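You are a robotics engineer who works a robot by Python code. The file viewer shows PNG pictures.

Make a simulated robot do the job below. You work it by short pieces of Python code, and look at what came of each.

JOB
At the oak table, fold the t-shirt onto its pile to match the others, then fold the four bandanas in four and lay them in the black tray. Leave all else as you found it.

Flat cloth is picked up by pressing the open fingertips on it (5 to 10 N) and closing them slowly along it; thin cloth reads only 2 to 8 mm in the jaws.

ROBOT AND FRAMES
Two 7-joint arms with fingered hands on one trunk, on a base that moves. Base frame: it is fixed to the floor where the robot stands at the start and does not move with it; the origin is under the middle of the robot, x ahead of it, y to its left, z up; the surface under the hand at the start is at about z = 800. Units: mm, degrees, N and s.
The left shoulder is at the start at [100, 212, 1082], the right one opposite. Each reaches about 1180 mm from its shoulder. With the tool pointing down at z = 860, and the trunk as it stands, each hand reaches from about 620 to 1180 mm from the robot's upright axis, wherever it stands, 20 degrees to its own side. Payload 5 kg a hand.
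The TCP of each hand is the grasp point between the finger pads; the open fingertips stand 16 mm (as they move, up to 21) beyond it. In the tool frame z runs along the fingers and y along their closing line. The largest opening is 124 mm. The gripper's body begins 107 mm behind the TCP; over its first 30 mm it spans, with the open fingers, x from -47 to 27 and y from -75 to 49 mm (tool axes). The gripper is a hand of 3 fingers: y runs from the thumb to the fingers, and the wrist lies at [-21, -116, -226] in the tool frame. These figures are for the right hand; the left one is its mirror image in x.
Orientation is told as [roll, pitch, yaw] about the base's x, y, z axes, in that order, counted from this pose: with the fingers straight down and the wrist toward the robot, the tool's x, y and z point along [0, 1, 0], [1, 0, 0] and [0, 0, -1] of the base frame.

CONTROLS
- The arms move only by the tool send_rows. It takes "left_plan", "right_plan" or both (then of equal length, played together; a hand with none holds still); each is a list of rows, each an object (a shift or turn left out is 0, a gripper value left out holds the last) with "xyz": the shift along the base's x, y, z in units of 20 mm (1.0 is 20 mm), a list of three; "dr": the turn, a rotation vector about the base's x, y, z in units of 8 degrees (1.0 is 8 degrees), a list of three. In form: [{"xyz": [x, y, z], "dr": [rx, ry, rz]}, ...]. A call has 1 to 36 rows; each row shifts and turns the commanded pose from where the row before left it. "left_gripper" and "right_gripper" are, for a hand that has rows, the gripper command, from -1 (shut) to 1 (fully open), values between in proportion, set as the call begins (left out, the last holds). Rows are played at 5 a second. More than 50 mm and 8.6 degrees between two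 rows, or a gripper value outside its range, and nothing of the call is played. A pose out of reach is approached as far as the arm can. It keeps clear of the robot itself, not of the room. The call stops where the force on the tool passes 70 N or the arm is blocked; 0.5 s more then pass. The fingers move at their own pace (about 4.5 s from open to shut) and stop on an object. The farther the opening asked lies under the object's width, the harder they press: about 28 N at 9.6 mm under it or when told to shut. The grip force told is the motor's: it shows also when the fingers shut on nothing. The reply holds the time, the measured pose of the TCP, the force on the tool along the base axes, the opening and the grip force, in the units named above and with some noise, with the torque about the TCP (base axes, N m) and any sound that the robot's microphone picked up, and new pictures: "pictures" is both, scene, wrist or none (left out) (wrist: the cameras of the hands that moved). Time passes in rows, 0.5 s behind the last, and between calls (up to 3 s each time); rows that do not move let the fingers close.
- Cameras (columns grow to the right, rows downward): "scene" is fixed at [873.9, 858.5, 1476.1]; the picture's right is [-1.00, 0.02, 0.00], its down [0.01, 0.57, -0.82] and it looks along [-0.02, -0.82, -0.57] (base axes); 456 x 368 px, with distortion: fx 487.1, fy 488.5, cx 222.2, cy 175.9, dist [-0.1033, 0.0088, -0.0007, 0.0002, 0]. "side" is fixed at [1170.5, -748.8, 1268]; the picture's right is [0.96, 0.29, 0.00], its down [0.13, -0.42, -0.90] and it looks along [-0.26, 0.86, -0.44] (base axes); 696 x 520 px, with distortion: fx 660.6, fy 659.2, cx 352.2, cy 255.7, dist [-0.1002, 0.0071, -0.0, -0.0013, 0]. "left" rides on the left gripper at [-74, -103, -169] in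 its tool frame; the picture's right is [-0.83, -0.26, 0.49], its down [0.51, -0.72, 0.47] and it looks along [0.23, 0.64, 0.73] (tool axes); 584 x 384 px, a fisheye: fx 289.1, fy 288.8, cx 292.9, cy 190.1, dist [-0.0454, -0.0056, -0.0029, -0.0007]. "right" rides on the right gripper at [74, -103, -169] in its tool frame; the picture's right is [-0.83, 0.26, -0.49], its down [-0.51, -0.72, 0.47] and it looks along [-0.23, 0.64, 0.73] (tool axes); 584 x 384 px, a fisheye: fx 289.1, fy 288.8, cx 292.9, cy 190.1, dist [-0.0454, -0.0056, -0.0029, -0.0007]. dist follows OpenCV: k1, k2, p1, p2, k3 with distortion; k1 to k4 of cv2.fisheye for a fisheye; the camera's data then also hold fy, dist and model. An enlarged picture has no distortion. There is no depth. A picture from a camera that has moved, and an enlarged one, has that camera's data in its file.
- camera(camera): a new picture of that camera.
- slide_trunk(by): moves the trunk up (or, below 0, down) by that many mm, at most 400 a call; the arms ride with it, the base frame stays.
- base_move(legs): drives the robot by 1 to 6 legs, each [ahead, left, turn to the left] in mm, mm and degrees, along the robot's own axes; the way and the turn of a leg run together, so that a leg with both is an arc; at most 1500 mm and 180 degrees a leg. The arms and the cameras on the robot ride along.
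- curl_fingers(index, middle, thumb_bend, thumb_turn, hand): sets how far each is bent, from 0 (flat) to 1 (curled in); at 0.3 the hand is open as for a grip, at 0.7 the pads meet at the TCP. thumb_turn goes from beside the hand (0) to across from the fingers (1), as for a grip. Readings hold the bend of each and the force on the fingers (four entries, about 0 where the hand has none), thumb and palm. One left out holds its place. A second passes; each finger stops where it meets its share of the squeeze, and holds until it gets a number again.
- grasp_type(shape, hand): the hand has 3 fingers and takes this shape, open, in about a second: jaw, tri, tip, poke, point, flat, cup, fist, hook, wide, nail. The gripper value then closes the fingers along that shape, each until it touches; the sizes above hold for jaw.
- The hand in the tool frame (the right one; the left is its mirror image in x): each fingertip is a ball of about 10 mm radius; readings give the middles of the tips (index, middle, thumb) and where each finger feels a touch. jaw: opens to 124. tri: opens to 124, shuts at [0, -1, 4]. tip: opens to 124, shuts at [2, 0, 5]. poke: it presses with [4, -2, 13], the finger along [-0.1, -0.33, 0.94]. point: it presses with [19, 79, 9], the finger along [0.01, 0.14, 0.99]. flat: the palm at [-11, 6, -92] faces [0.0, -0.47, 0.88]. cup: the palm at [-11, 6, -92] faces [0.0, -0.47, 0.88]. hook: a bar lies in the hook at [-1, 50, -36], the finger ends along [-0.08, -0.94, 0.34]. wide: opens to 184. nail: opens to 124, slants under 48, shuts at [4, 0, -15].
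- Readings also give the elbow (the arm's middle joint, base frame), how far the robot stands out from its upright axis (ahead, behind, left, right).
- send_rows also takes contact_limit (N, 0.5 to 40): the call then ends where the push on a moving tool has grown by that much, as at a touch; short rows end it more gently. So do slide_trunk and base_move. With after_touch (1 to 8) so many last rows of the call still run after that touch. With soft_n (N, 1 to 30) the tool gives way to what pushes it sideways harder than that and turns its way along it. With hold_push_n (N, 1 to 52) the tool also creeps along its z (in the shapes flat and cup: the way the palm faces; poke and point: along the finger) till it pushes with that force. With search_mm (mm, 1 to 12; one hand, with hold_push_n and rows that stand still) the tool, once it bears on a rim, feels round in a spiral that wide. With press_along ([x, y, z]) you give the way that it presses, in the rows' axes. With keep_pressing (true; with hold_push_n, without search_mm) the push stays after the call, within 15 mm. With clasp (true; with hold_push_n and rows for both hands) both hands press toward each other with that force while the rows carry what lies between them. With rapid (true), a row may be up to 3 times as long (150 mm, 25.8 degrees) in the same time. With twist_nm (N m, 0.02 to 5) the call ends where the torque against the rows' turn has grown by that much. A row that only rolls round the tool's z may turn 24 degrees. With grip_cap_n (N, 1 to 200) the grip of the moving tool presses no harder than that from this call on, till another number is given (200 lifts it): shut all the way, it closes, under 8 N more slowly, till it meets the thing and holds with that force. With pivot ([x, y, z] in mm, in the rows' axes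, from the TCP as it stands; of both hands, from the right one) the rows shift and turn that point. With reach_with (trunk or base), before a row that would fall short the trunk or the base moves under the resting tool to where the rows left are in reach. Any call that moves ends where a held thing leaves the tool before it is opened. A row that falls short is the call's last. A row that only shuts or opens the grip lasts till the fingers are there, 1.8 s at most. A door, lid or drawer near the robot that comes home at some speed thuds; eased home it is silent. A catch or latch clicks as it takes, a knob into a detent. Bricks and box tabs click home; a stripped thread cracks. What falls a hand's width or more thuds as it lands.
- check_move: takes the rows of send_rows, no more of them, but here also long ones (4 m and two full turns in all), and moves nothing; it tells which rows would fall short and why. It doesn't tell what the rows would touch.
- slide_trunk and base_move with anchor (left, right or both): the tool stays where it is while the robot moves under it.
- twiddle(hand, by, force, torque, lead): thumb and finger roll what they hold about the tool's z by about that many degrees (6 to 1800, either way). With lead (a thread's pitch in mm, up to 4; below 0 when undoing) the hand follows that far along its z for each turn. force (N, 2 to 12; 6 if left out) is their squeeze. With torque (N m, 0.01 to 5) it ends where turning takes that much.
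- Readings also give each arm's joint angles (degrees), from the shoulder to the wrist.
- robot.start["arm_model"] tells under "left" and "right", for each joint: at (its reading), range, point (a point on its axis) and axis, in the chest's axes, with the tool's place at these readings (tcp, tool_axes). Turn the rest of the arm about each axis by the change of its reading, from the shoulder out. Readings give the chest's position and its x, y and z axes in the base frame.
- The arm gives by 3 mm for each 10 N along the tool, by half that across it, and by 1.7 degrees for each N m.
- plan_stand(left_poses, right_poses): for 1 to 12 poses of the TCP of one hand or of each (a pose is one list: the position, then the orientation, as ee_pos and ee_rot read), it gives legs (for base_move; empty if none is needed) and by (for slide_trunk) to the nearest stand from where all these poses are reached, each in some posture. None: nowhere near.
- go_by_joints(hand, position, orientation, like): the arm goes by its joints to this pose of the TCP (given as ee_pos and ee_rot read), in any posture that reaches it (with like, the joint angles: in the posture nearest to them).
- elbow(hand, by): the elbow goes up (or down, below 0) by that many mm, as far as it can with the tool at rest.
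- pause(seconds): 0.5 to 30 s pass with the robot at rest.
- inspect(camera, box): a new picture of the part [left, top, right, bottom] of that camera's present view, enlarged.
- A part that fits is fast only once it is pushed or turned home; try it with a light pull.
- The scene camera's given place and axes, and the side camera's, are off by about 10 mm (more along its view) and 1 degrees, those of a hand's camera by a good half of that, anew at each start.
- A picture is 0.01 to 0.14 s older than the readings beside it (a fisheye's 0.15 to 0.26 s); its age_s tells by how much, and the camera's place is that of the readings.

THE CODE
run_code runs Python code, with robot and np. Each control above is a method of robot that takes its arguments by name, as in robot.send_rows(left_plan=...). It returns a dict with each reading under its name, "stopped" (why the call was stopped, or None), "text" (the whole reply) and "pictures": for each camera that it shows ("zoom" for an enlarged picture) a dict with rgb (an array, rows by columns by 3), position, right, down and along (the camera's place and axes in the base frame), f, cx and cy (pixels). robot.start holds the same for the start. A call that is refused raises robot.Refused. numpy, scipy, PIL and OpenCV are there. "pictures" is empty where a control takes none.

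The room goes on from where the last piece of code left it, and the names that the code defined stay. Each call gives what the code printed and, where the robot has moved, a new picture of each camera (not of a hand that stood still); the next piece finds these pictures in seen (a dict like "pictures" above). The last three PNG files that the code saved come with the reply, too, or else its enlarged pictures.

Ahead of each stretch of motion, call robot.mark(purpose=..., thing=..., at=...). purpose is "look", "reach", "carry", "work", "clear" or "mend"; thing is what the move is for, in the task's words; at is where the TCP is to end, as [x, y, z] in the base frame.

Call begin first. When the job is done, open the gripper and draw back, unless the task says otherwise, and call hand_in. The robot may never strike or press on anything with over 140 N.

Request:
begin()

```text
The code runs in /workdir/runs/start0.
time_s: 0.0
left_ee_pos: [642.6, 393.4, 1023.0]
left_ee_rot: [0.1, -0.1, -0.1]
left_wrist_force: [0.0, 0.0, 0.0]
left_torque: [0.0, 0.0, 0.0]
left_gripper_width: 124.0
left_finger_force: 0.0
left_shape: jaw
left_bend: [0.3, 0.3, 0.3, 0.97]
left_finger forces: [0.1, 0.1, 0.0, 0.1, 0.0, 0.0]
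left_fingertips: [[-9.0, 70.8, 3.6], [15.9, 72.5, 5.0], [-0.3, -72.1, 1.7]]
left_joint angles: [85.6, 69.4, -17.8, 123.4, 70.5, -97.0, 37.5]
left_elbow: [257.1, 656.1, 991.8]
right_ee_pos: [667.3, -136.4, 976.6]
right_ee_rot: [0.0, 0.4, -0.1]
right_wrist_force: [0.0, 0.0, 0.0]
right_torque: [0.0, 0.0, 0.0]
right_gripper_width: 123.7
right_finger_force: 0.1
right_shape: jaw
right_bend: [0.3, 0.3, 0.3, 0.97]
right_finger forces: [0.0, 0.0, 0.0, 0.0, 0.0, 0.0]
right_fingertips: [[9.4, 71.2, 4.4], [-15.7, 71.8, 5.4], [0.0, -72.5, 1.7]]
right_joint angles: [121.3, 50.6, -66.9, 127.5, 63.5, -96.6, 70.0]
right_elbow: [428.9, -561.1, 1066.9]
trunk travel left (down, up): [-271.0, 292.0]
robot x, y, heading: [-0.7, 2.5, 0.0]
stands out: [760.0, 300.0, 750.0, 650.0]
chest position: [84.0, 0.0, 1094.5]
chest axes: [[0.8054, 0.0, -0.5927], [0.0, 1.0, 0.0], [0.5927, 0.0, 0.8054]]
at 0 s; pictures: scene, right, left, side
```

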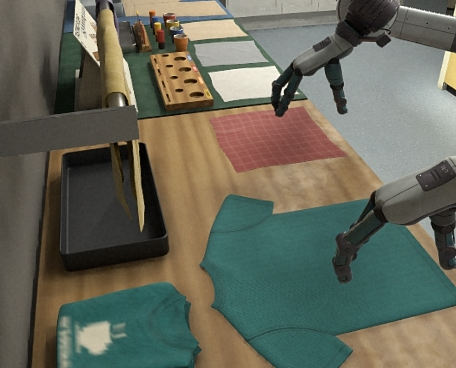

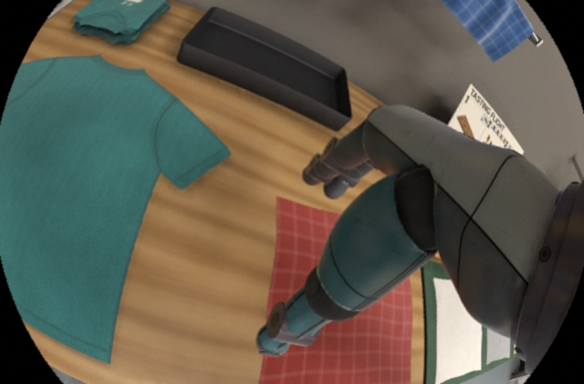

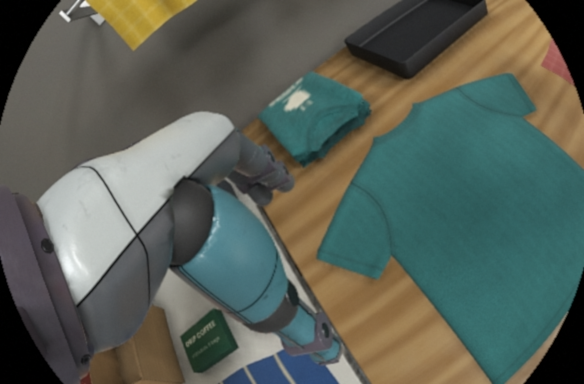

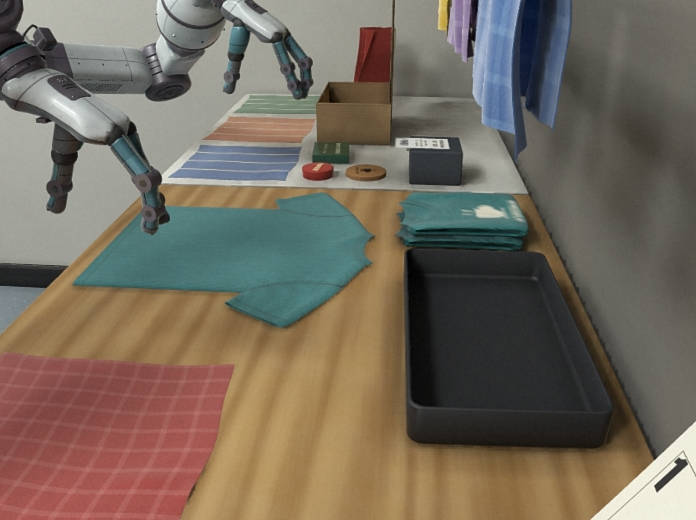

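```python
import numpy as np, cv2
from PIL import Image
print(robot.start.keys())
for k,v in robot.start['pictures'].items():
    print(k, {a:(b if a!='rgb' else b.shape) for a,b in v.items()})
def save(img,name,scale=1):
    im=Image.fromarray(img)
    if scale!=1: im=im.resize((int(im.width*scale),int(im.height*scale)),Image.LANCZOS)
    im.save(name)
S=robot.start['pictures']
save(S['scene']['rgb'],'scene.png',2.5)
save(S['side']['rgb'],'side.png',2)
print(robot.start['arm_model'])
```

```text
dict_keys(['stopped', 'text', 'time_s', 'left_ee_pos', 'left_ee_rot', 'left_wrist_force', 'left_torque', 'left_gripper_width', 'left_finger_force', 'left_shape', 'left_bend', 'left_finger forces', 'left_fingertips', 'left_joint angles', 'left_elbow', 'right_ee_pos', 'right_ee_rot', 'right_wrist_force', 'right_torque', 'right_gripper_width', 'right_finger_force', 'right_shape', 'right_bend', 'right_finger forces', 'right_fingertips', 'right_joint angles', 'right_elbow', 'trunk travel left (down, up)', 'robot x, y, heading', 'stands out', 'chest position', 'chest axes', 'pictures', 'arm_model'])
scene {'position': array([ 873.9,  858.5, 1476.1]), 'right': array([-0.9997,  0.0238,  0.    ]), 'down': array([ 0.0136,  0.5699, -0.8216]), 'along': array([-0.0196, -0.8214, -0.57  ]), 'f': 487.1, 'cx': 222.2, 'cy': 175.9, 'fy': 488.5, 'dist': array([-0.1033,  0.0088, -0.0007,  0.0002,  0.    ]), 'model': 'radial', 'age_s': 0.036, 'rgb': (368, 456, 3)}
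right {'position': array([ 564.7,  -63.2, 1145.1]), 'right': array([ 0.2643, -0.831 ,  0.4896]), 'down': array([-0.7257, -0.5057, -0.4666]), 'along': array([ 0.6353, -0.2319, -0.7366]), 'f': 289.1, 'cx': 292.9, 'cy': 190.1, 'fy': 288.8, 'dist': array([-0.0454, -0.0056, -0.0029, -0.0007]), 'model': 'fisheye', 'age_s': 0.167, 'rgb': (384, 584, 3)}
left {'position': array([ 539.1,  319.4, 1190.7]), 'right': array([-0.2617, -0.8289, -0.4944]), 'down': array([-0.7196,  0.5089, -0.4725]), 'along': array([ 0.6432,  0.232 , -0.7296]), 'f': 289.1, 'cx': 292.9, 'cy': 190.1, 'fy': 288.8, 'dist': array([-0.0454, -0.0056, -0.0029, -0.0007]), 'model': 'fisheye', 'age_s': 0.2, 'rgb': (384, 584, 3)}
side {'position': array([1170.5, -748.8, 1268. ]), 'right': array([0.956 , 0.2934, 0.    ]), 'down': array([ 0.1291, -0.4206, -0.898 ]), 'along': array([-0.2635,  0.8585, -0.44  ]), 'f': 660.6, 'cx': 352.2, 'cy': 255.7, 'fy': 659.2, 'dist': array([-0.1002,  0.0071, -0.    , -0.0013,  0.    ]), 'model': 'radial', 'age_s': 0.047, 'rgb': (520, 696, 3)}
{'left': {'at': [85.56, 69.43, -17.76, 123.41, 70.51, -97.02, 37.47], 'range': [[-66.0, 170.0], [-23.0, 147.0], [-147.0, 147.0], [2.0, 144.0], [-164.0, 164.0], [-115.0, 115.0], [-172.0, 172.0]], 'point': [[20.0, 127.9, 0.0], [20.0, 211.7, 0.0], [70.3, 346.1, -3.9], [200.4, 655.8, 20.3], [233.0, 596.3, 149.3], [265.0, 414.6, 386.3], [317.7, 414.6, 370.7]], 'axis': [[0.0, -1.0, 0.0], [0.0775, 0.0, 0.997], [-0.3502, -0.9363, 0.0272], [0.8654, -0.3345, -0.3731], [-0.1064, 0.6049, -0.7892], [-0.173, -0.7928, -0.5844], [-0.9588, -0.0001, 0.284]], 'slides': [False, False, False, False, False, False, False], 'tcp': [492.2, 393.4, 273.9], 'tool_axes': [[0.0003, 1.0, 0.0014], [0.8039, -0.001, 0.5948], [0.5948, 0.001, -0.8039]]}, 'right': {'at': [121.26, 50.64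, -66.87, 127.53, 63.47, -96.62, 70.05], 'range': [[-66.0, 170.0], [-23.0, 147.0], [-147.0, 147.0], [2.0, 144.0], [-164.0, 164.0], [-115.0, 115.0], [-172.0, 172.0]], 'point': [[20.0, -128.0, 0.0], [20.0, -211.7, 0.0], [97.8, -322.7, 47.2], [293.8, -560.7, 182.7], [316.7, -438.0, 258.2], [313.8, -157.7, 365.8], [366.4, -157.8, 349.7]], 'axis': [[0.0, -1.0, 0.0], [0.5189, 0.0, -0.8548], [0.5421, -0.7732, 0.3291], [-0.7368, -0.2491, 0.6285], [-0.0098, 0.9335, 0.3584], [0.2757, -0.342, 0.8983], [0.9559, -0.0007, -0.2936]], 'slides': [False, False, False, False, False, False, False], 'tcp': [539.9, -136.5, 251.1], 'tool_axes': [[0.0009, 1.0, 0.0006], [0.8098, -0.0011, 0.5867], [0.5867, -0.0001, -0.8098]]}}
at 0 s; pictures: scene.png, side.png
```

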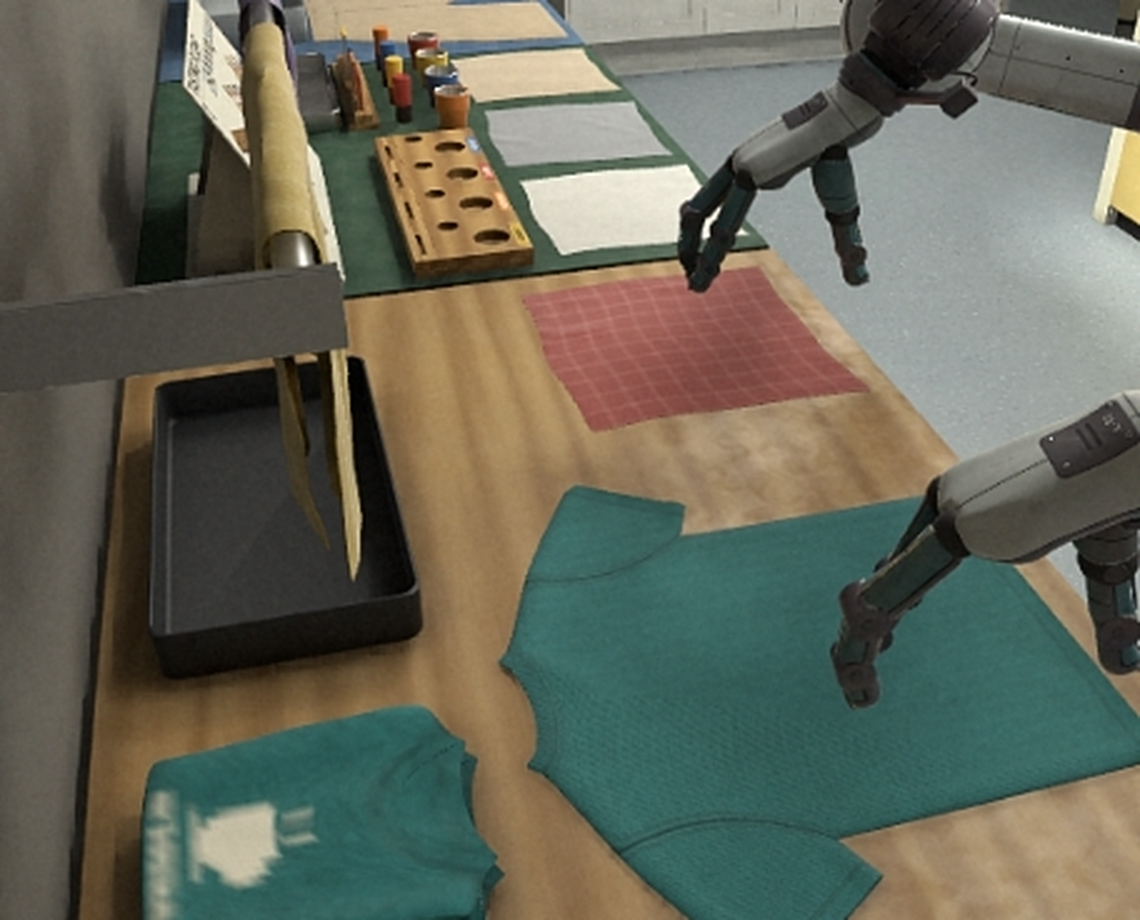

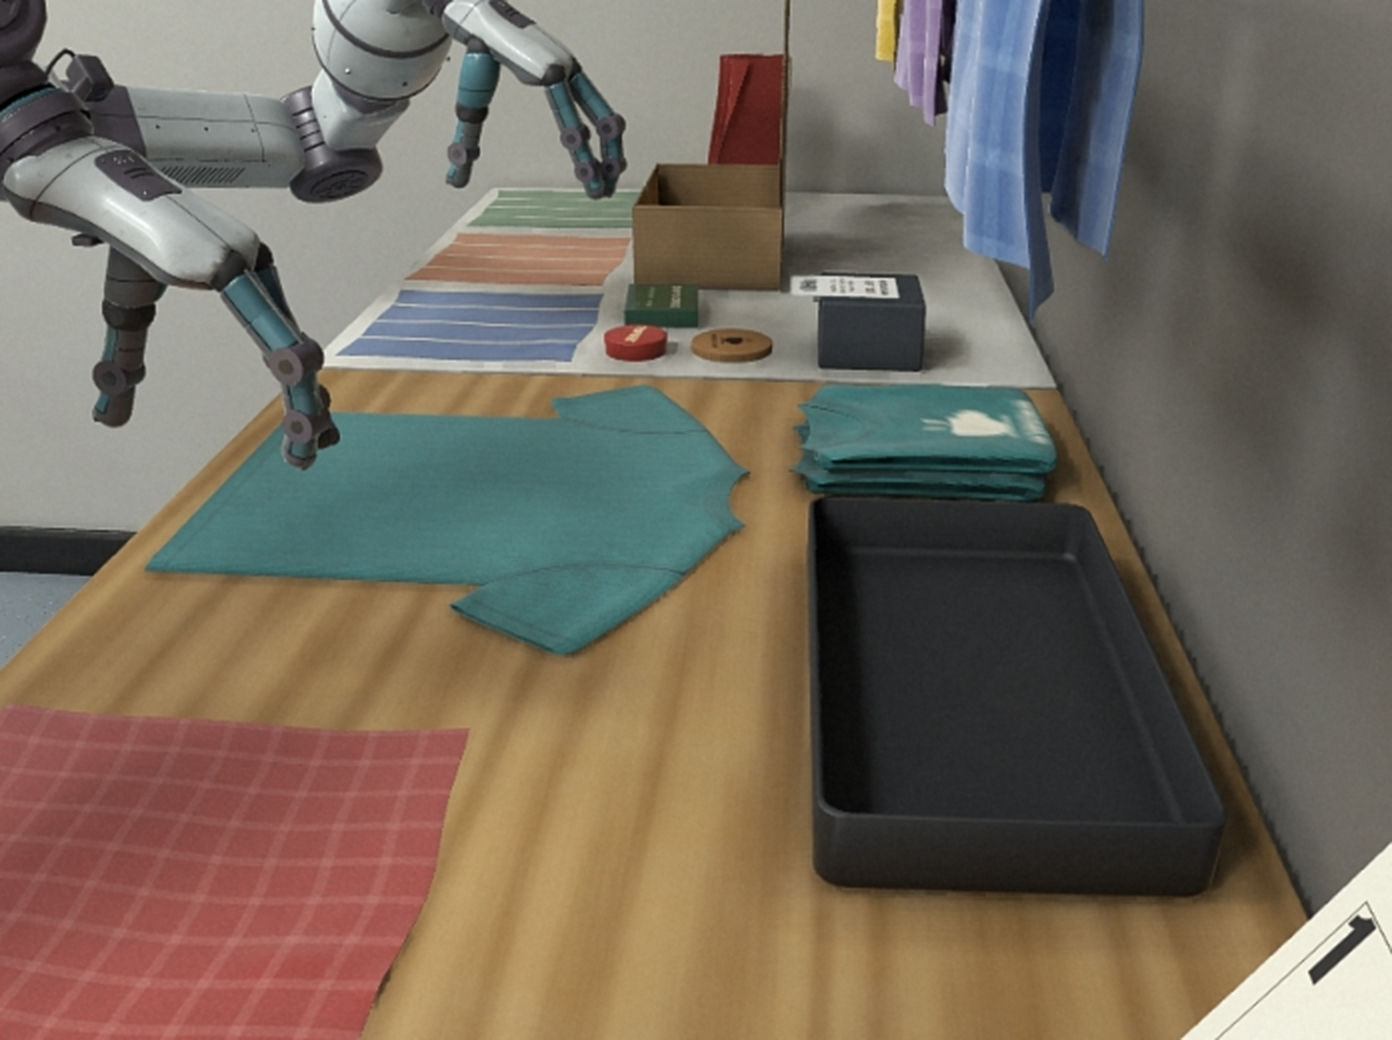

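```python
def ray(c,u,v):
    f=c['f']; fy=c.get('fy',f)
    K=np.array([[f,0,c['cx']],[0,fy,c['cy']],[0,0,1.]])
    p=np.array([[[u,v]]],float)
    m=c.get('model',None)
    if m=='fisheye': x,y=cv2.fisheye.undistortPoints(p,K,np.array(c['dist'],float))[0,0]
    elif m=='radial': x,y=cv2.undistortPoints(p,K,np.array(c['dist'],float))[0,0]
    else: x,y=(u-c['cx'])/f,(v-c['cy'])/fy
    d=x*np.array(c['right'])+y*np.array(c['down'])+np.array(c['along'])
    return np.array(c['position'],float), d/np.linalg.norm(d)
def onz(c,u,v,z=800):
    o,d=ray(c,u,v); return o+d*(z-o[2])/d[2]
def proj(c,P):
    P=np.atleast_2d(np.array(P,float))-np.array(c['position'])
    X=P@np.array(c['right']);Y=P@np.array(c['down']);Z=P@np.array(c['along'])
    f=c['f']; fy=c.get('fy',f); m=c.get('model',None)
    if m=='fisheye':
        r=np.hypot(X,Y); th=np.arctan2(r,Z); k=c['dist']
        td=th*(1+k[0]*th**2+k[1]*th**4+k[2]*th**6+k[3]*th**8)
        x=X/np.maximum(r,1e-9)*td; y=Y/np.maximum(r,1e-9)*td
        bad=th>1.35
    else:
        bad=Z<=1
        Z=np.maximum(Z,1)
        x=X/Z;y=Y/Z
        if m=='radial':
            k1,k2,p1,p2,k3=c['dist']; r2=x*x+y*y
            bad=bad|(r2>1.2)
            s=1+k1*r2+k2*r2**2+k3*r2**3
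            x,y=x*s+2*p1*x*y+p2*(r2+2*x*x), y*s+p1*(r2+2*y*y)+2*p2*x*y
    u=f*x+c['cx']; v=fy*y+c['cy']
    u[bad]=-1e4; v[bad]=-1e4
    return np.stack([u,v],1)
def tri(obs):
    A=np.zeros((3,3));b=np.zeros(3)
    for c,u,v in obs:
        o,d=ray(c,u,v); M=np.eye(3)-np.outer(d,d); A+=M; b+=M@o
    P=np.linalg.solve(A,b)
    res=[np.linalg.norm((np.eye(3)-np.outer(ray(c,u,v)[1],ray(c,u,v)[1]))@(P-ray(c,u,v)[0])) for c,u,v in obs]
    return P,np.round(res,1)
def ortho(c,xr=(400,1300),yr=(-600,700),z=800,s=1.0,grid=100):
    # picture: up = +x, left = +y
    xs=np.arange(xr[1],xr[0],-1/s); ys=np.arange(yr[1],yr[0],-1/s)
    X,Y=np.meshgrid(xs,ys,indexing='ij')
    uv=proj(c,np.stack([X.ravel(),Y.ravel(),np.full(X.size,z)],1)).astype(np.float32)
    im=cv2.remap(c['rgb'],uv[:,0].reshape(X.shape),uv[:,1].reshape(X.shape),cv2.INTER_CUBIC)
    im=np.ascontiguousarray(im)
    if grid:
        ov=im.copy()
        for x in range(int(np.ceil(xr[0]/grid))*grid,xr[1]+1,grid):
            r=int(round((xr[1]-x)*s)); cv2.line(ov,(0,r),(im.shape[1],r),(255,255,255),1); cv2.putText(im,str(x),(2,r-2),0,0.45,(255,255,0),1); cv2.putText(ov,str(x),(2,r-2),0,0.45,(255,255,0),1)
        for y in range(int(np.ceil(yr[0]/grid))*grid,yr[1]+1,grid):
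            q=int(round((yr[1]-y)*s)); cv2.line(ov,(q,0),(q,im.shape[0]),(255,255,255),1); cv2.putText(im,str(y),(q+2,12),0,0.45,(255,255,0),1); cv2.putText(ov,str(y),(q+2,12),0,0.45,(255,255,0),1)
        im=cv2.addWeighted(im,0.7,ov,0.3,0)
    return im
save(ortho(S['scene']),'o_scene.png'); save(ortho(S['side']),'o_side.png')
save(np.vstack([ortho(S['left'],s=0.8),ortho(S['right'],s=0.8)]),'o_hands.png')
```

```text
at 0 s; pictures: o_scene.png, o_side.png, o_hands.png
```

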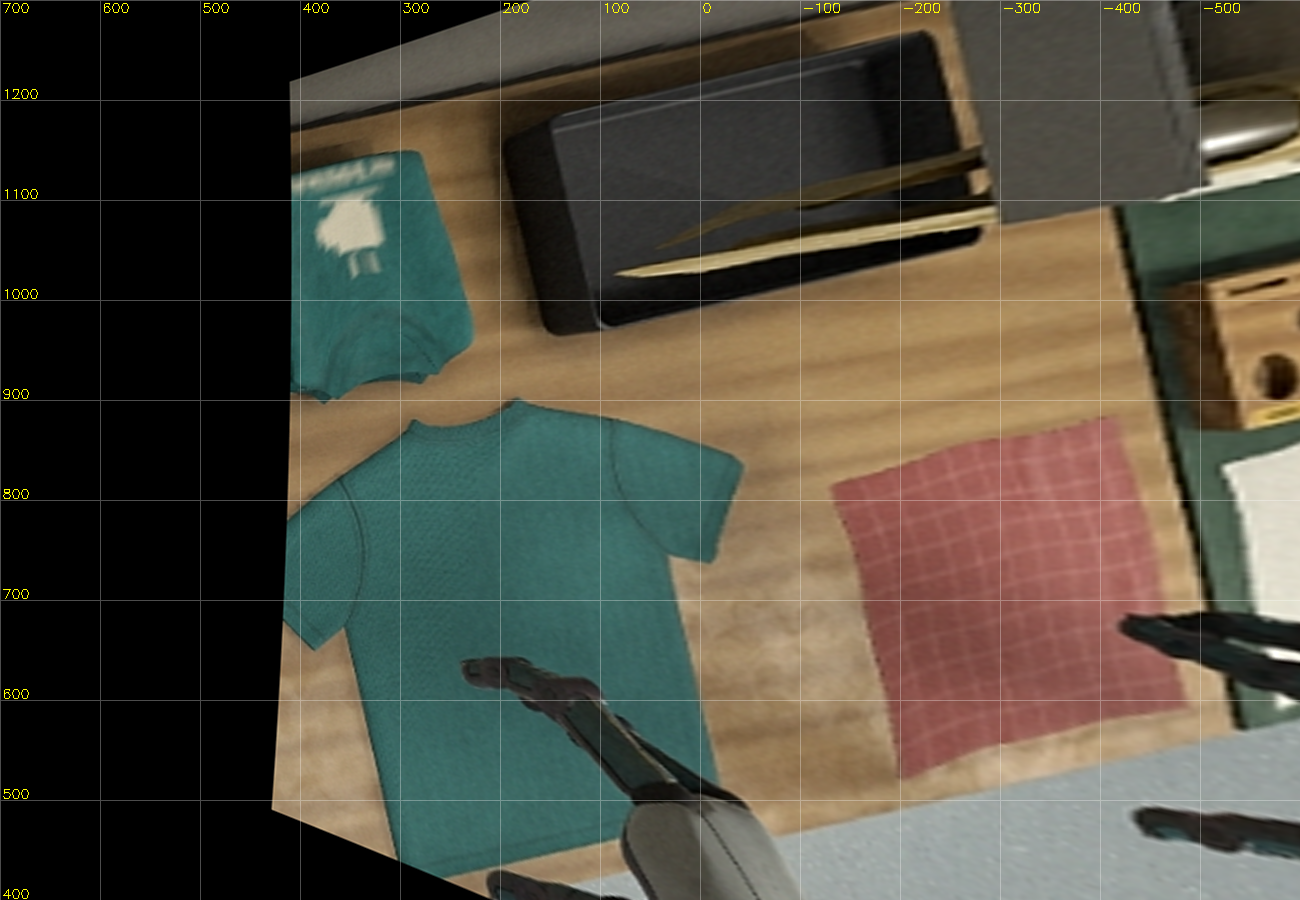

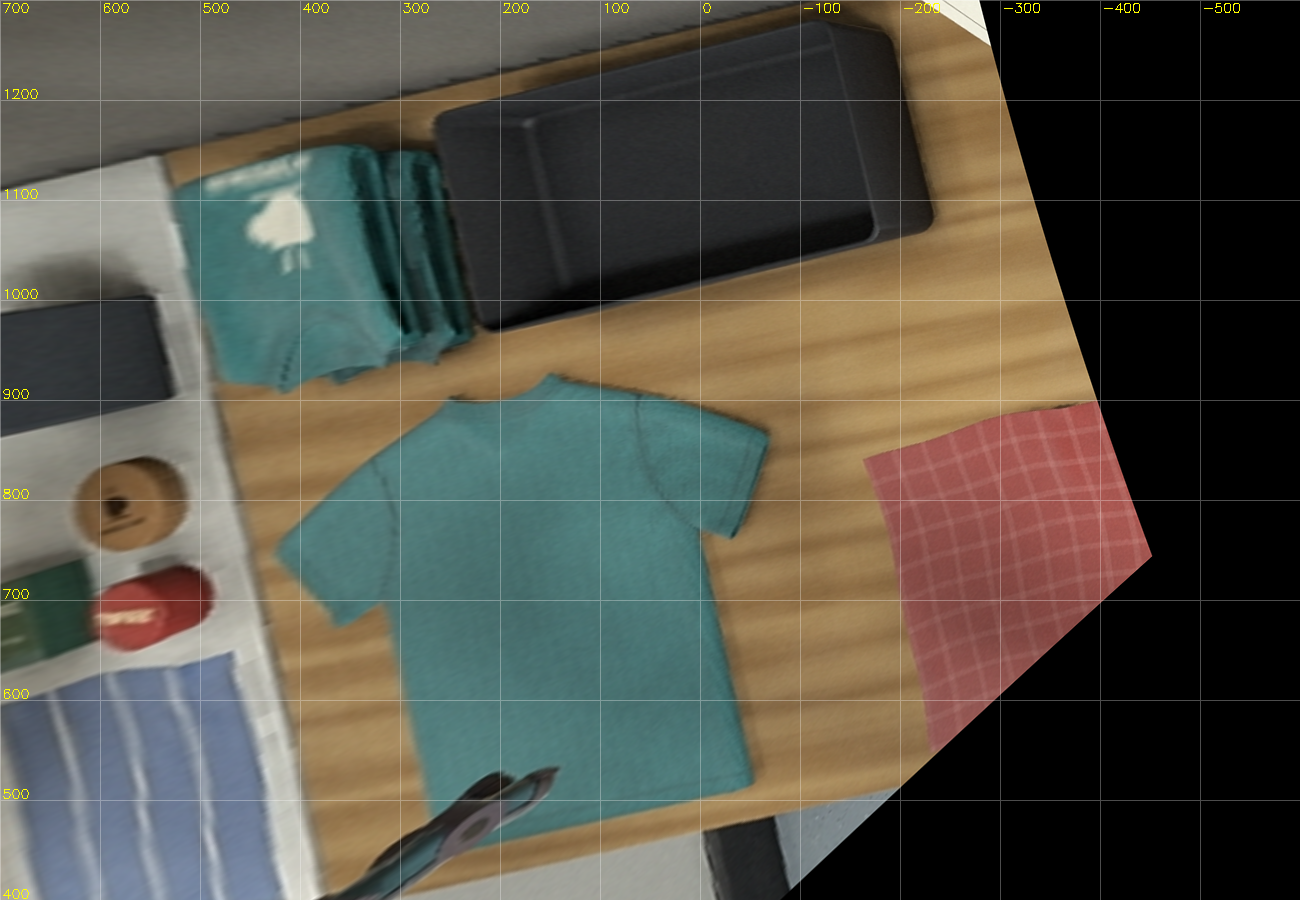

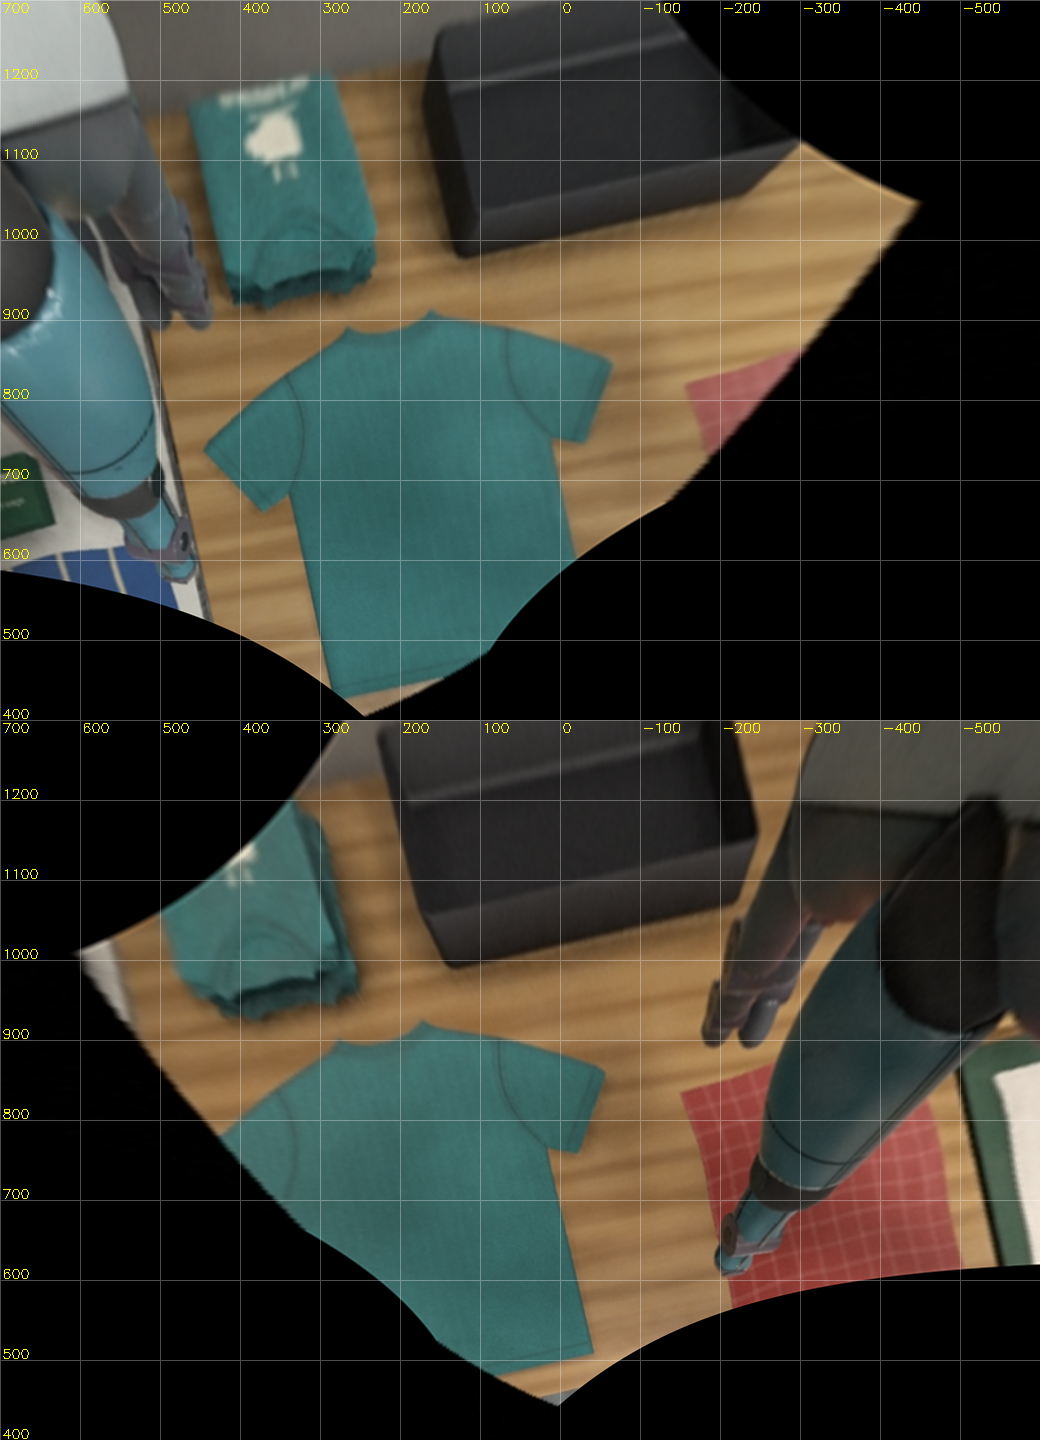

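```python
Z={}
Z['pile_side']=robot.inspect(camera='side',box=[385,170,545,270])['pictures']['zoom']
Z['pile_scene']=robot.inspect(camera='scene',box=[40,260,220,368])['pictures']['zoom']
Z['pile_left']=robot.inspect(camera='left',box=[245,55,385,180])['pictures']['zoom']
for k,v in Z.items(): print(k,{a:(b if a!='rgb' else b.shape) for a,b in v.items()})
```

```text
pile_side {'position': array([1170.5, -748.8, 1268. ]), 'right': array([0.956 , 0.2934, 0.    ]), 'down': array([ 0.1291, -0.4206, -0.898 ]), 'along': array([-0.2635,  0.8585, -0.44  ]), 'f': 2834.0, 'cx': -140.9, 'cy': 413.7, 'age_s': 0.047, 'rgb': (517, 696, 3)}
pile_scene {'position': array([ 873.9,  858.5, 1476.1]), 'right': array([-0.9997,  0.0238,  0.    ]), 'down': array([ 0.0136,  0.5699, -0.8216]), 'along': array([-0.0196, -0.8214, -0.57  ]), 'f': 1193.1, 'cx': 461.2, 'cy': -122.4, 'age_s': 0.036, 'rgb': (373, 456, 3)}
pile_left {'position': array([ 539.1,  319.4, 1190.7]), 'right': array([-0.2617, -0.8289, -0.4944]), 'down': array([-0.7196,  0.5089, -0.4725]), 'along': array([ 0.6432,  0.232 , -0.7296]), 'f': 1065.3, 'cx': 195.4, 'cy': 595.9, 'age_s': 0.2, 'rgb': (584, 584, 3)}
at 0 s; pictures: 002_zoom.png, 003_zoom.png, 004_zoom.png
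```

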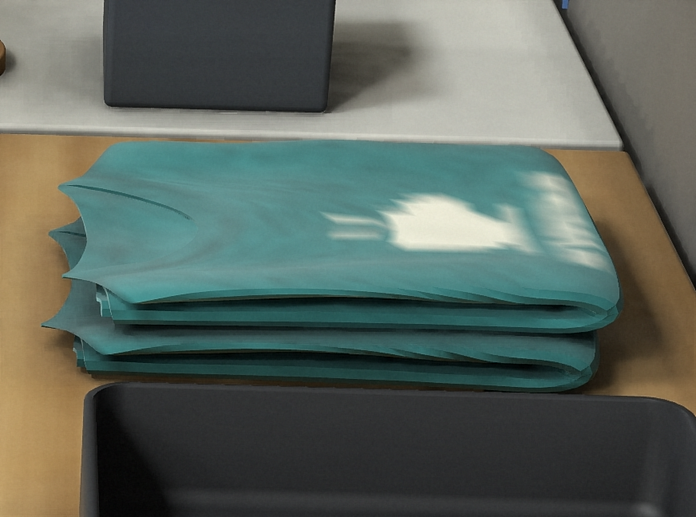

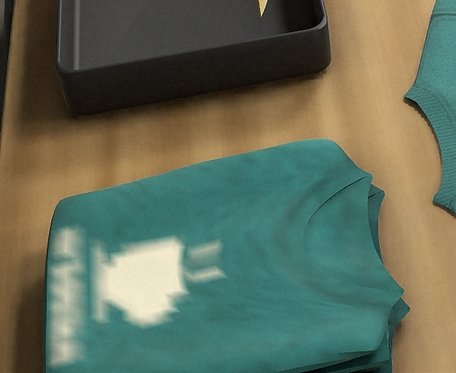

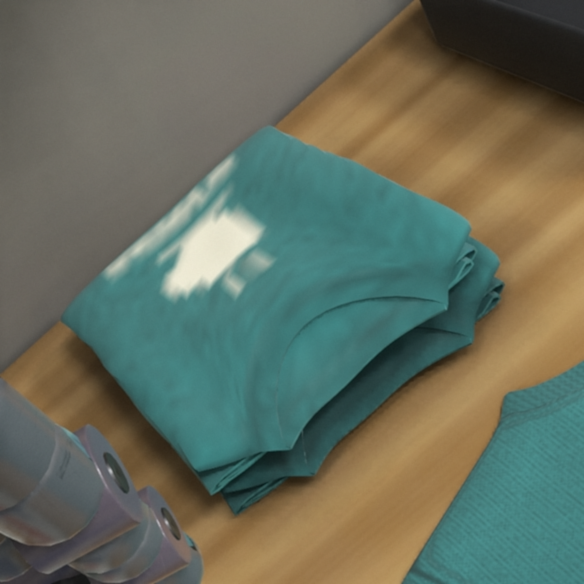

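```python
Z['rail_side']=robot.inspect(camera='side',box=[400,0,620,170])['pictures']['zoom']
Z['rail_scene']=robot.inspect(camera='scene',box=[0,0,280,250])['pictures']['zoom']
Z['rail_right']=robot.inspect(camera='right',box=[400,0,584,170])['pictures']['zoom']
```

```text
at 0 s; pictures: 005_zoom.png, 006_zoom.png, 007_zoom.png
```

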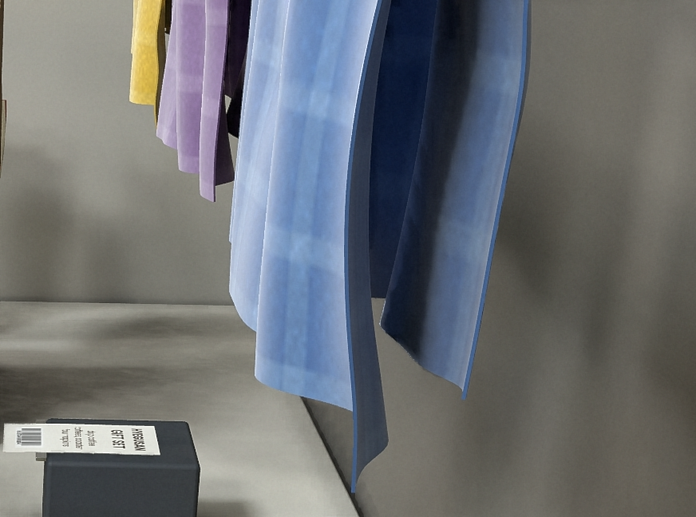

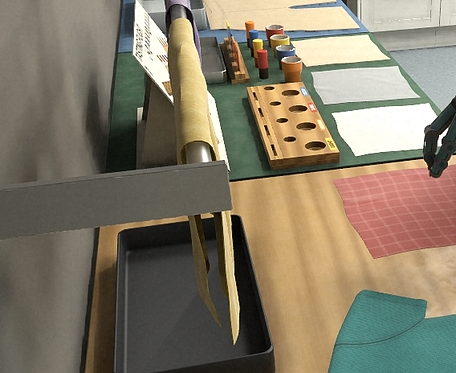

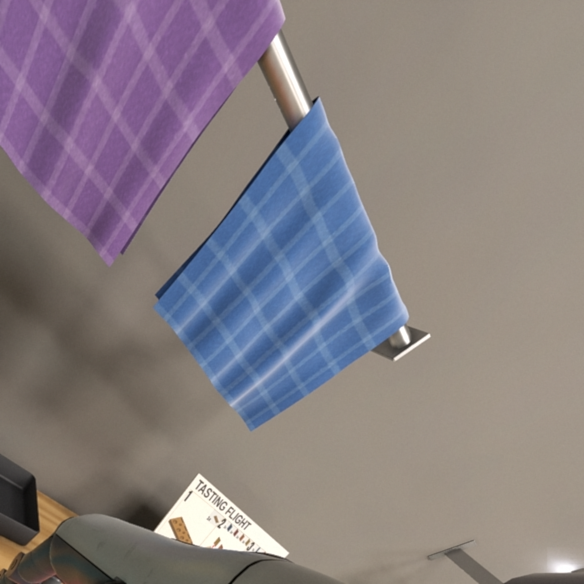

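```python
Z['rail_left']=robot.inspect(camera='left',box=[40,0,240,130])['pictures']['zoom']
Z['shirt_side']=robot.inspect(camera='side',box=[60,170,400,350])['pictures']['zoom']
Z['shirt_scene']=robot.inspect(camera='scene',box=[180,170,456,368])['pictures']['zoom']
```

```text
at 0 s; pictures: 008_zoom.png, 009_zoom.png, 010_zoom.png
```

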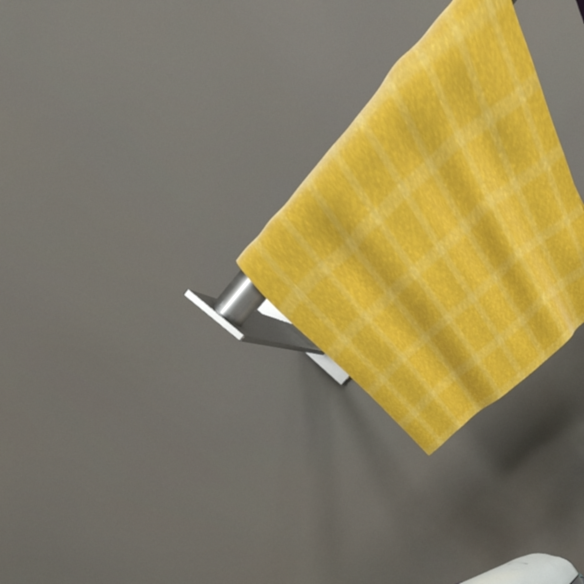

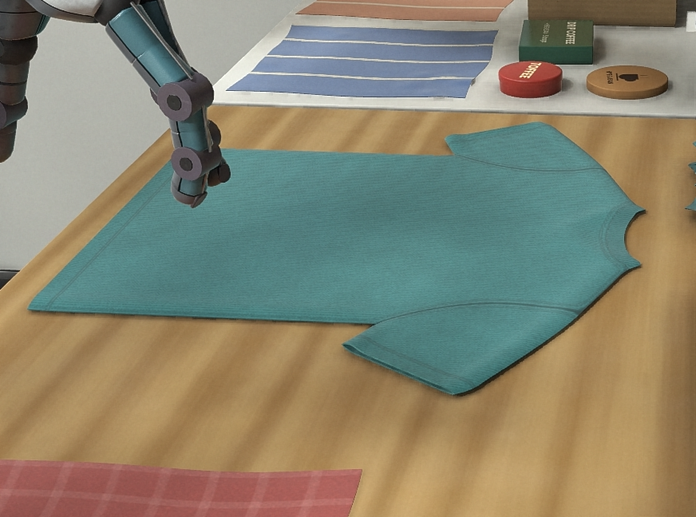

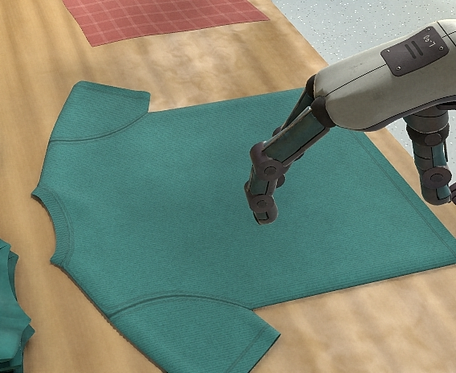

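```python
import time
def zooms(cam,boxes):
    return [robot.inspect(camera=cam,box=[int(b) for b in bx])['pictures']['zoom'] for bx in boxes]
def grid_boxes(x0,y0,x1,y1,nx,ny,ov=6):
    xs=np.linspace(x0,x1,nx+1); ys=np.linspace(y0,y1,ny+1)
    return [[max(x0,xs[i]-ov),max(y0,ys[j]-ov),min(x1,xs[i+1]+ov),min(y1,ys[j+1]+ov)] for i in range(nx) for j in range(ny)]
t=time.time()
ZS={}
ZS['scene']=zooms('scene',grid_boxes(0,0,456,368,3,3))
ZS['side']=zooms('side',grid_boxes(0,0,696,520,3,3))
ZS['left']=zooms('left',grid_boxes(200,0,584,384,3,3))
ZS['right']=zooms('right',grid_boxes(0,0,440,384,3,3))
print(time.time()-t)
def sample(zs,P):
    out=np.zeros(P.shape[:-1]+(3,),np.float32); W=np.zeros(P.shape[:-1],np.float32)
    for c in zs:
        uv=proj(c,P.reshape(-1,3)).astype(np.float32).reshape(P.shape[:-1]+(2,))
        h,w=c['rgb'].shape[:2]
        m=np.minimum(np.minimum(uv[...,0],w-1-uv[...,0]),np.minimum(uv[...,1],h-1-uv[...,1]))
        im=cv2.remap(c['rgb'],uv[...,0].copy(),uv[...,1].copy(),cv2.INTER_LINEAR)
        sel=(m>W)&(m>0)
        out[sel]=im[sel]; W[sel]=m[sel]
    return out.astype(np.uint8)
def orthoZ(zs,xr,yr,z=800,s=1.0):
    xs=np.arange(xr[1],xr[0],-1/s); ys=np.arange(yr[1],yr[0],-1/s)
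    X,Y=np.meshgrid(xs,ys,indexing='ij')
    return sample(zs,np.stack([X,Y,np.full(X.shape,z)],-1))
ims=[orthoZ(ZS[k],(400,1300),(-550,550),800,0.8) for k in ['scene','side','left','right']]
save(np.vstack([np.hstack(ims[:2]),np.hstack(ims[2:])]),'mos.png')
```

```text
20.0680992603302
at 0 s; pictures: mos.png
```

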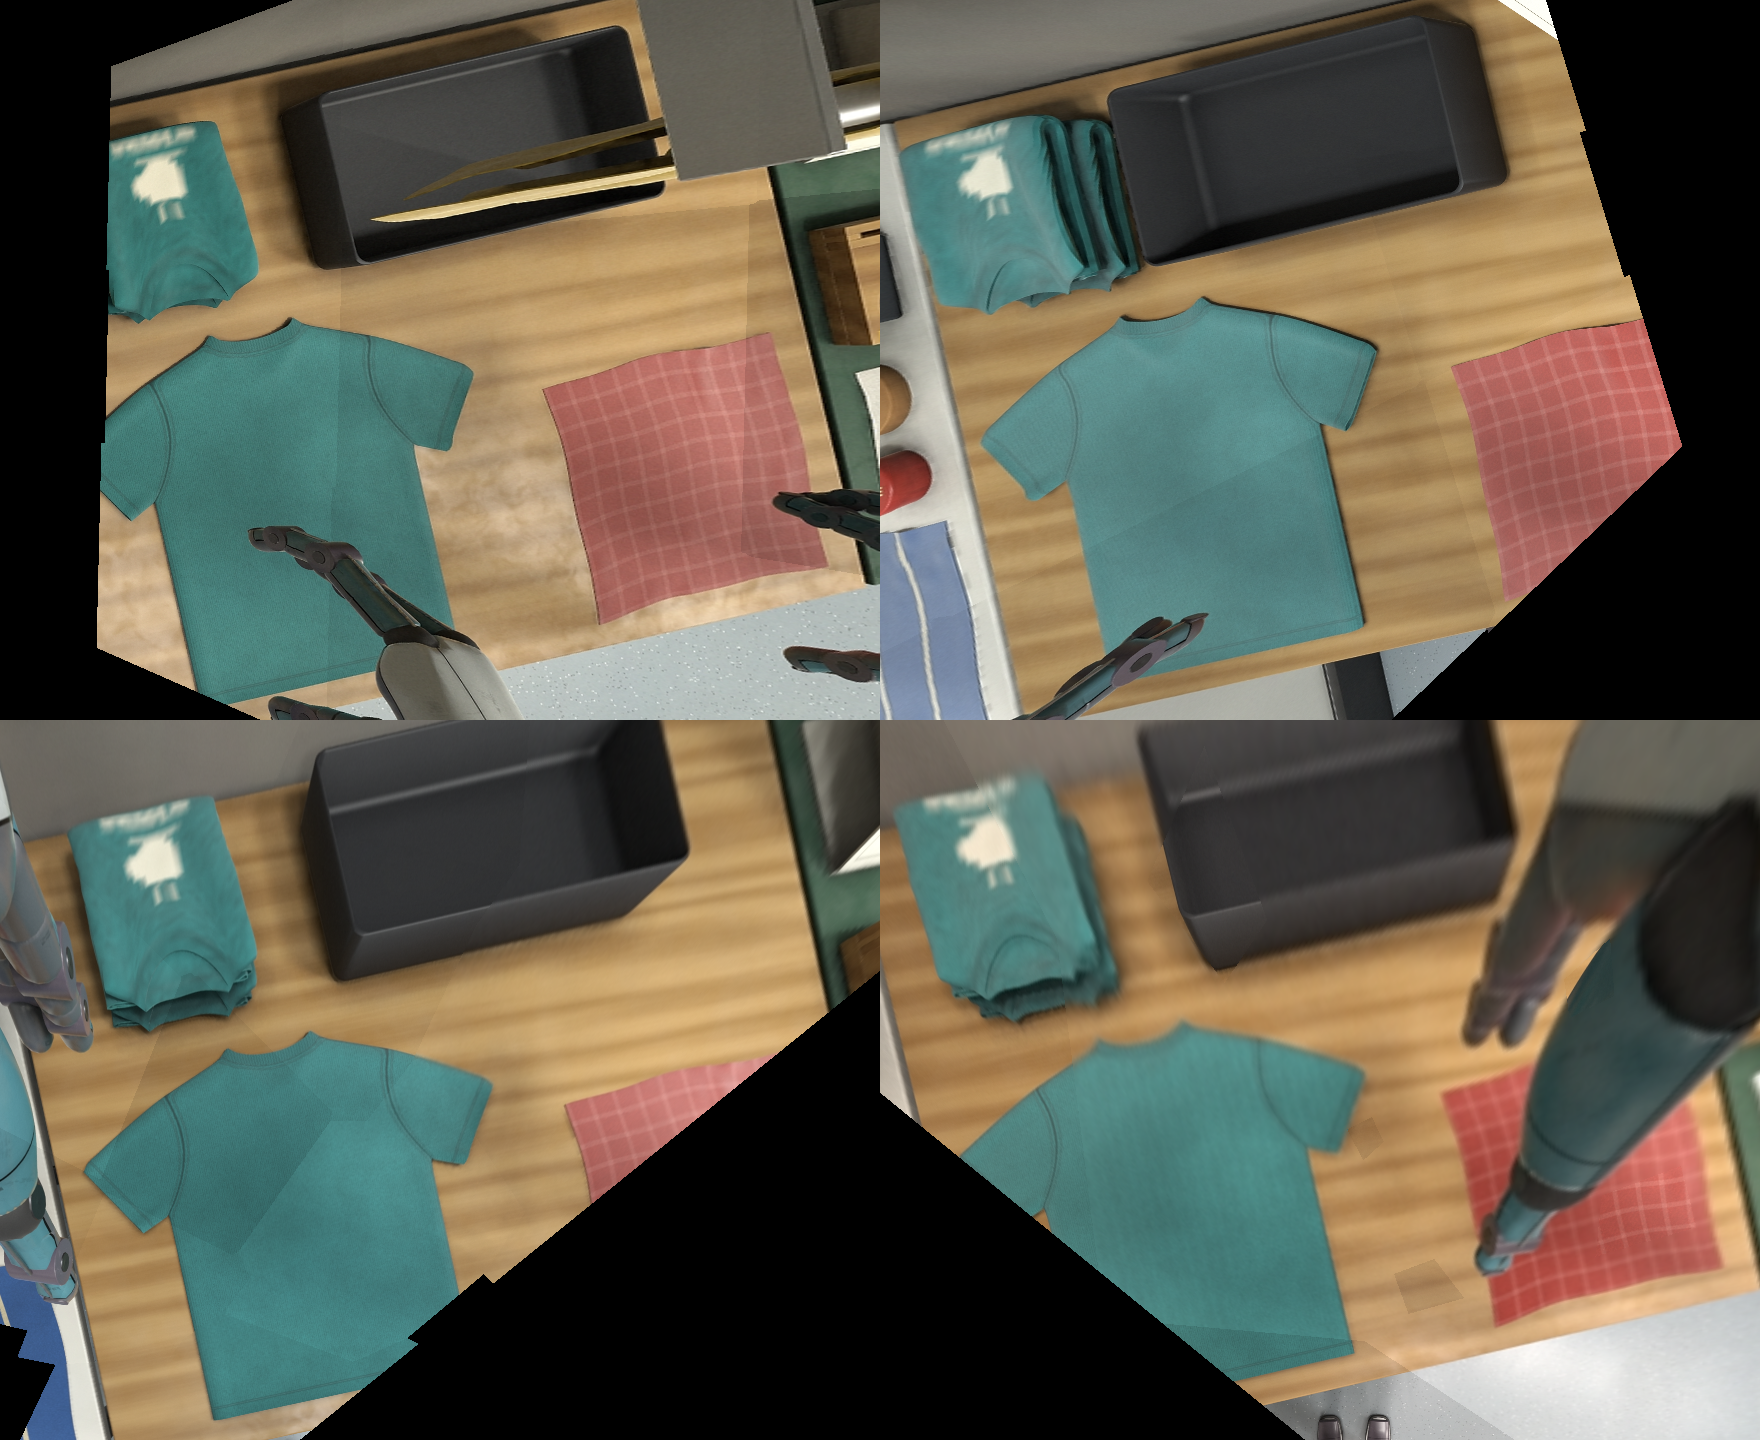

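```python
from scipy.spatial.transform import Rotation as Rot
R0=np.array([[0,1,0],[1,0,0],[0,0,-1.]]).T
def Rtool(rpy): return Rot.from_euler('xyz',rpy,degrees=True).as_matrix()@R0
def tips(r,h):
    return np.array(r[h+'_ee_pos'])+ (Rtool(r[h+'_ee_rot'])@np.array(r[h+'_fingertips']).T).T
def zoom_at(cam,c,P,half=30):
    u,v=proj(c,P)[0]; H,W=c['rgb'].shape[:2]
    hw=half; hh=half*H/W
    x0=int(np.clip(u-hw,0,W-2*hw)); y0=int(np.clip(v-hh,0,H-2*hh))
    return robot.inspect(camera=cam,box=[x0,y0,int(x0+2*hw),int(y0+2*hh)])['pictures']['zoom']
def draw(c,pts,rad=None,col=(255,0,0),img=None):
    im=np.ascontiguousarray(c['rgb'].copy()) if img is None else img
    for P in pts:
        u,v=proj(c,P)[0]
        if u<-5000: continue
        r=3 if rad is None else rad*c['f']/((np.array(P)-c['position'])@c['along'])
        cv2.circle(im,(int(round(u*16)),int(round(v*16))),int(r*16),col,1,cv2.LINE_AA,4)
    return im
st=robot.start
TZ={}
for cam in ['scene','side']:
    row=[]
    for h in ['left','right']:
        T=tips(st,h)
        z=zoom_at(cam,S[cam],T.mean(0),80 if cam=='side' else 70); TZ[cam,h]=z
        print(cam,h,np.round(proj(z,T),1).tolist(),z['rgb'].shape)
        row.append(draw(z,T,10))
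    save(np.hstack(row),f't_{cam}.png',1.3 if cam=='side' else 2)
```

```text
scene left [[109.8, 169.3], [117.8, 213.5], [448.3, 175.5]] (373, 456, 3)
scene right [[162.9, 200.8], [158.3, 186.1], [364.0, 188.0]] (373, 456, 3)
side left [[444.8, 276.3], [469.3, 268.5], [155.4, 249.3]] (517, 696, 3)
side right [[525.6, 271.1], [477.8, 307.9], [76.1, 215.9]] (517, 696, 3)
at 0 s; pictures: t_scene.png, t_side.png
```

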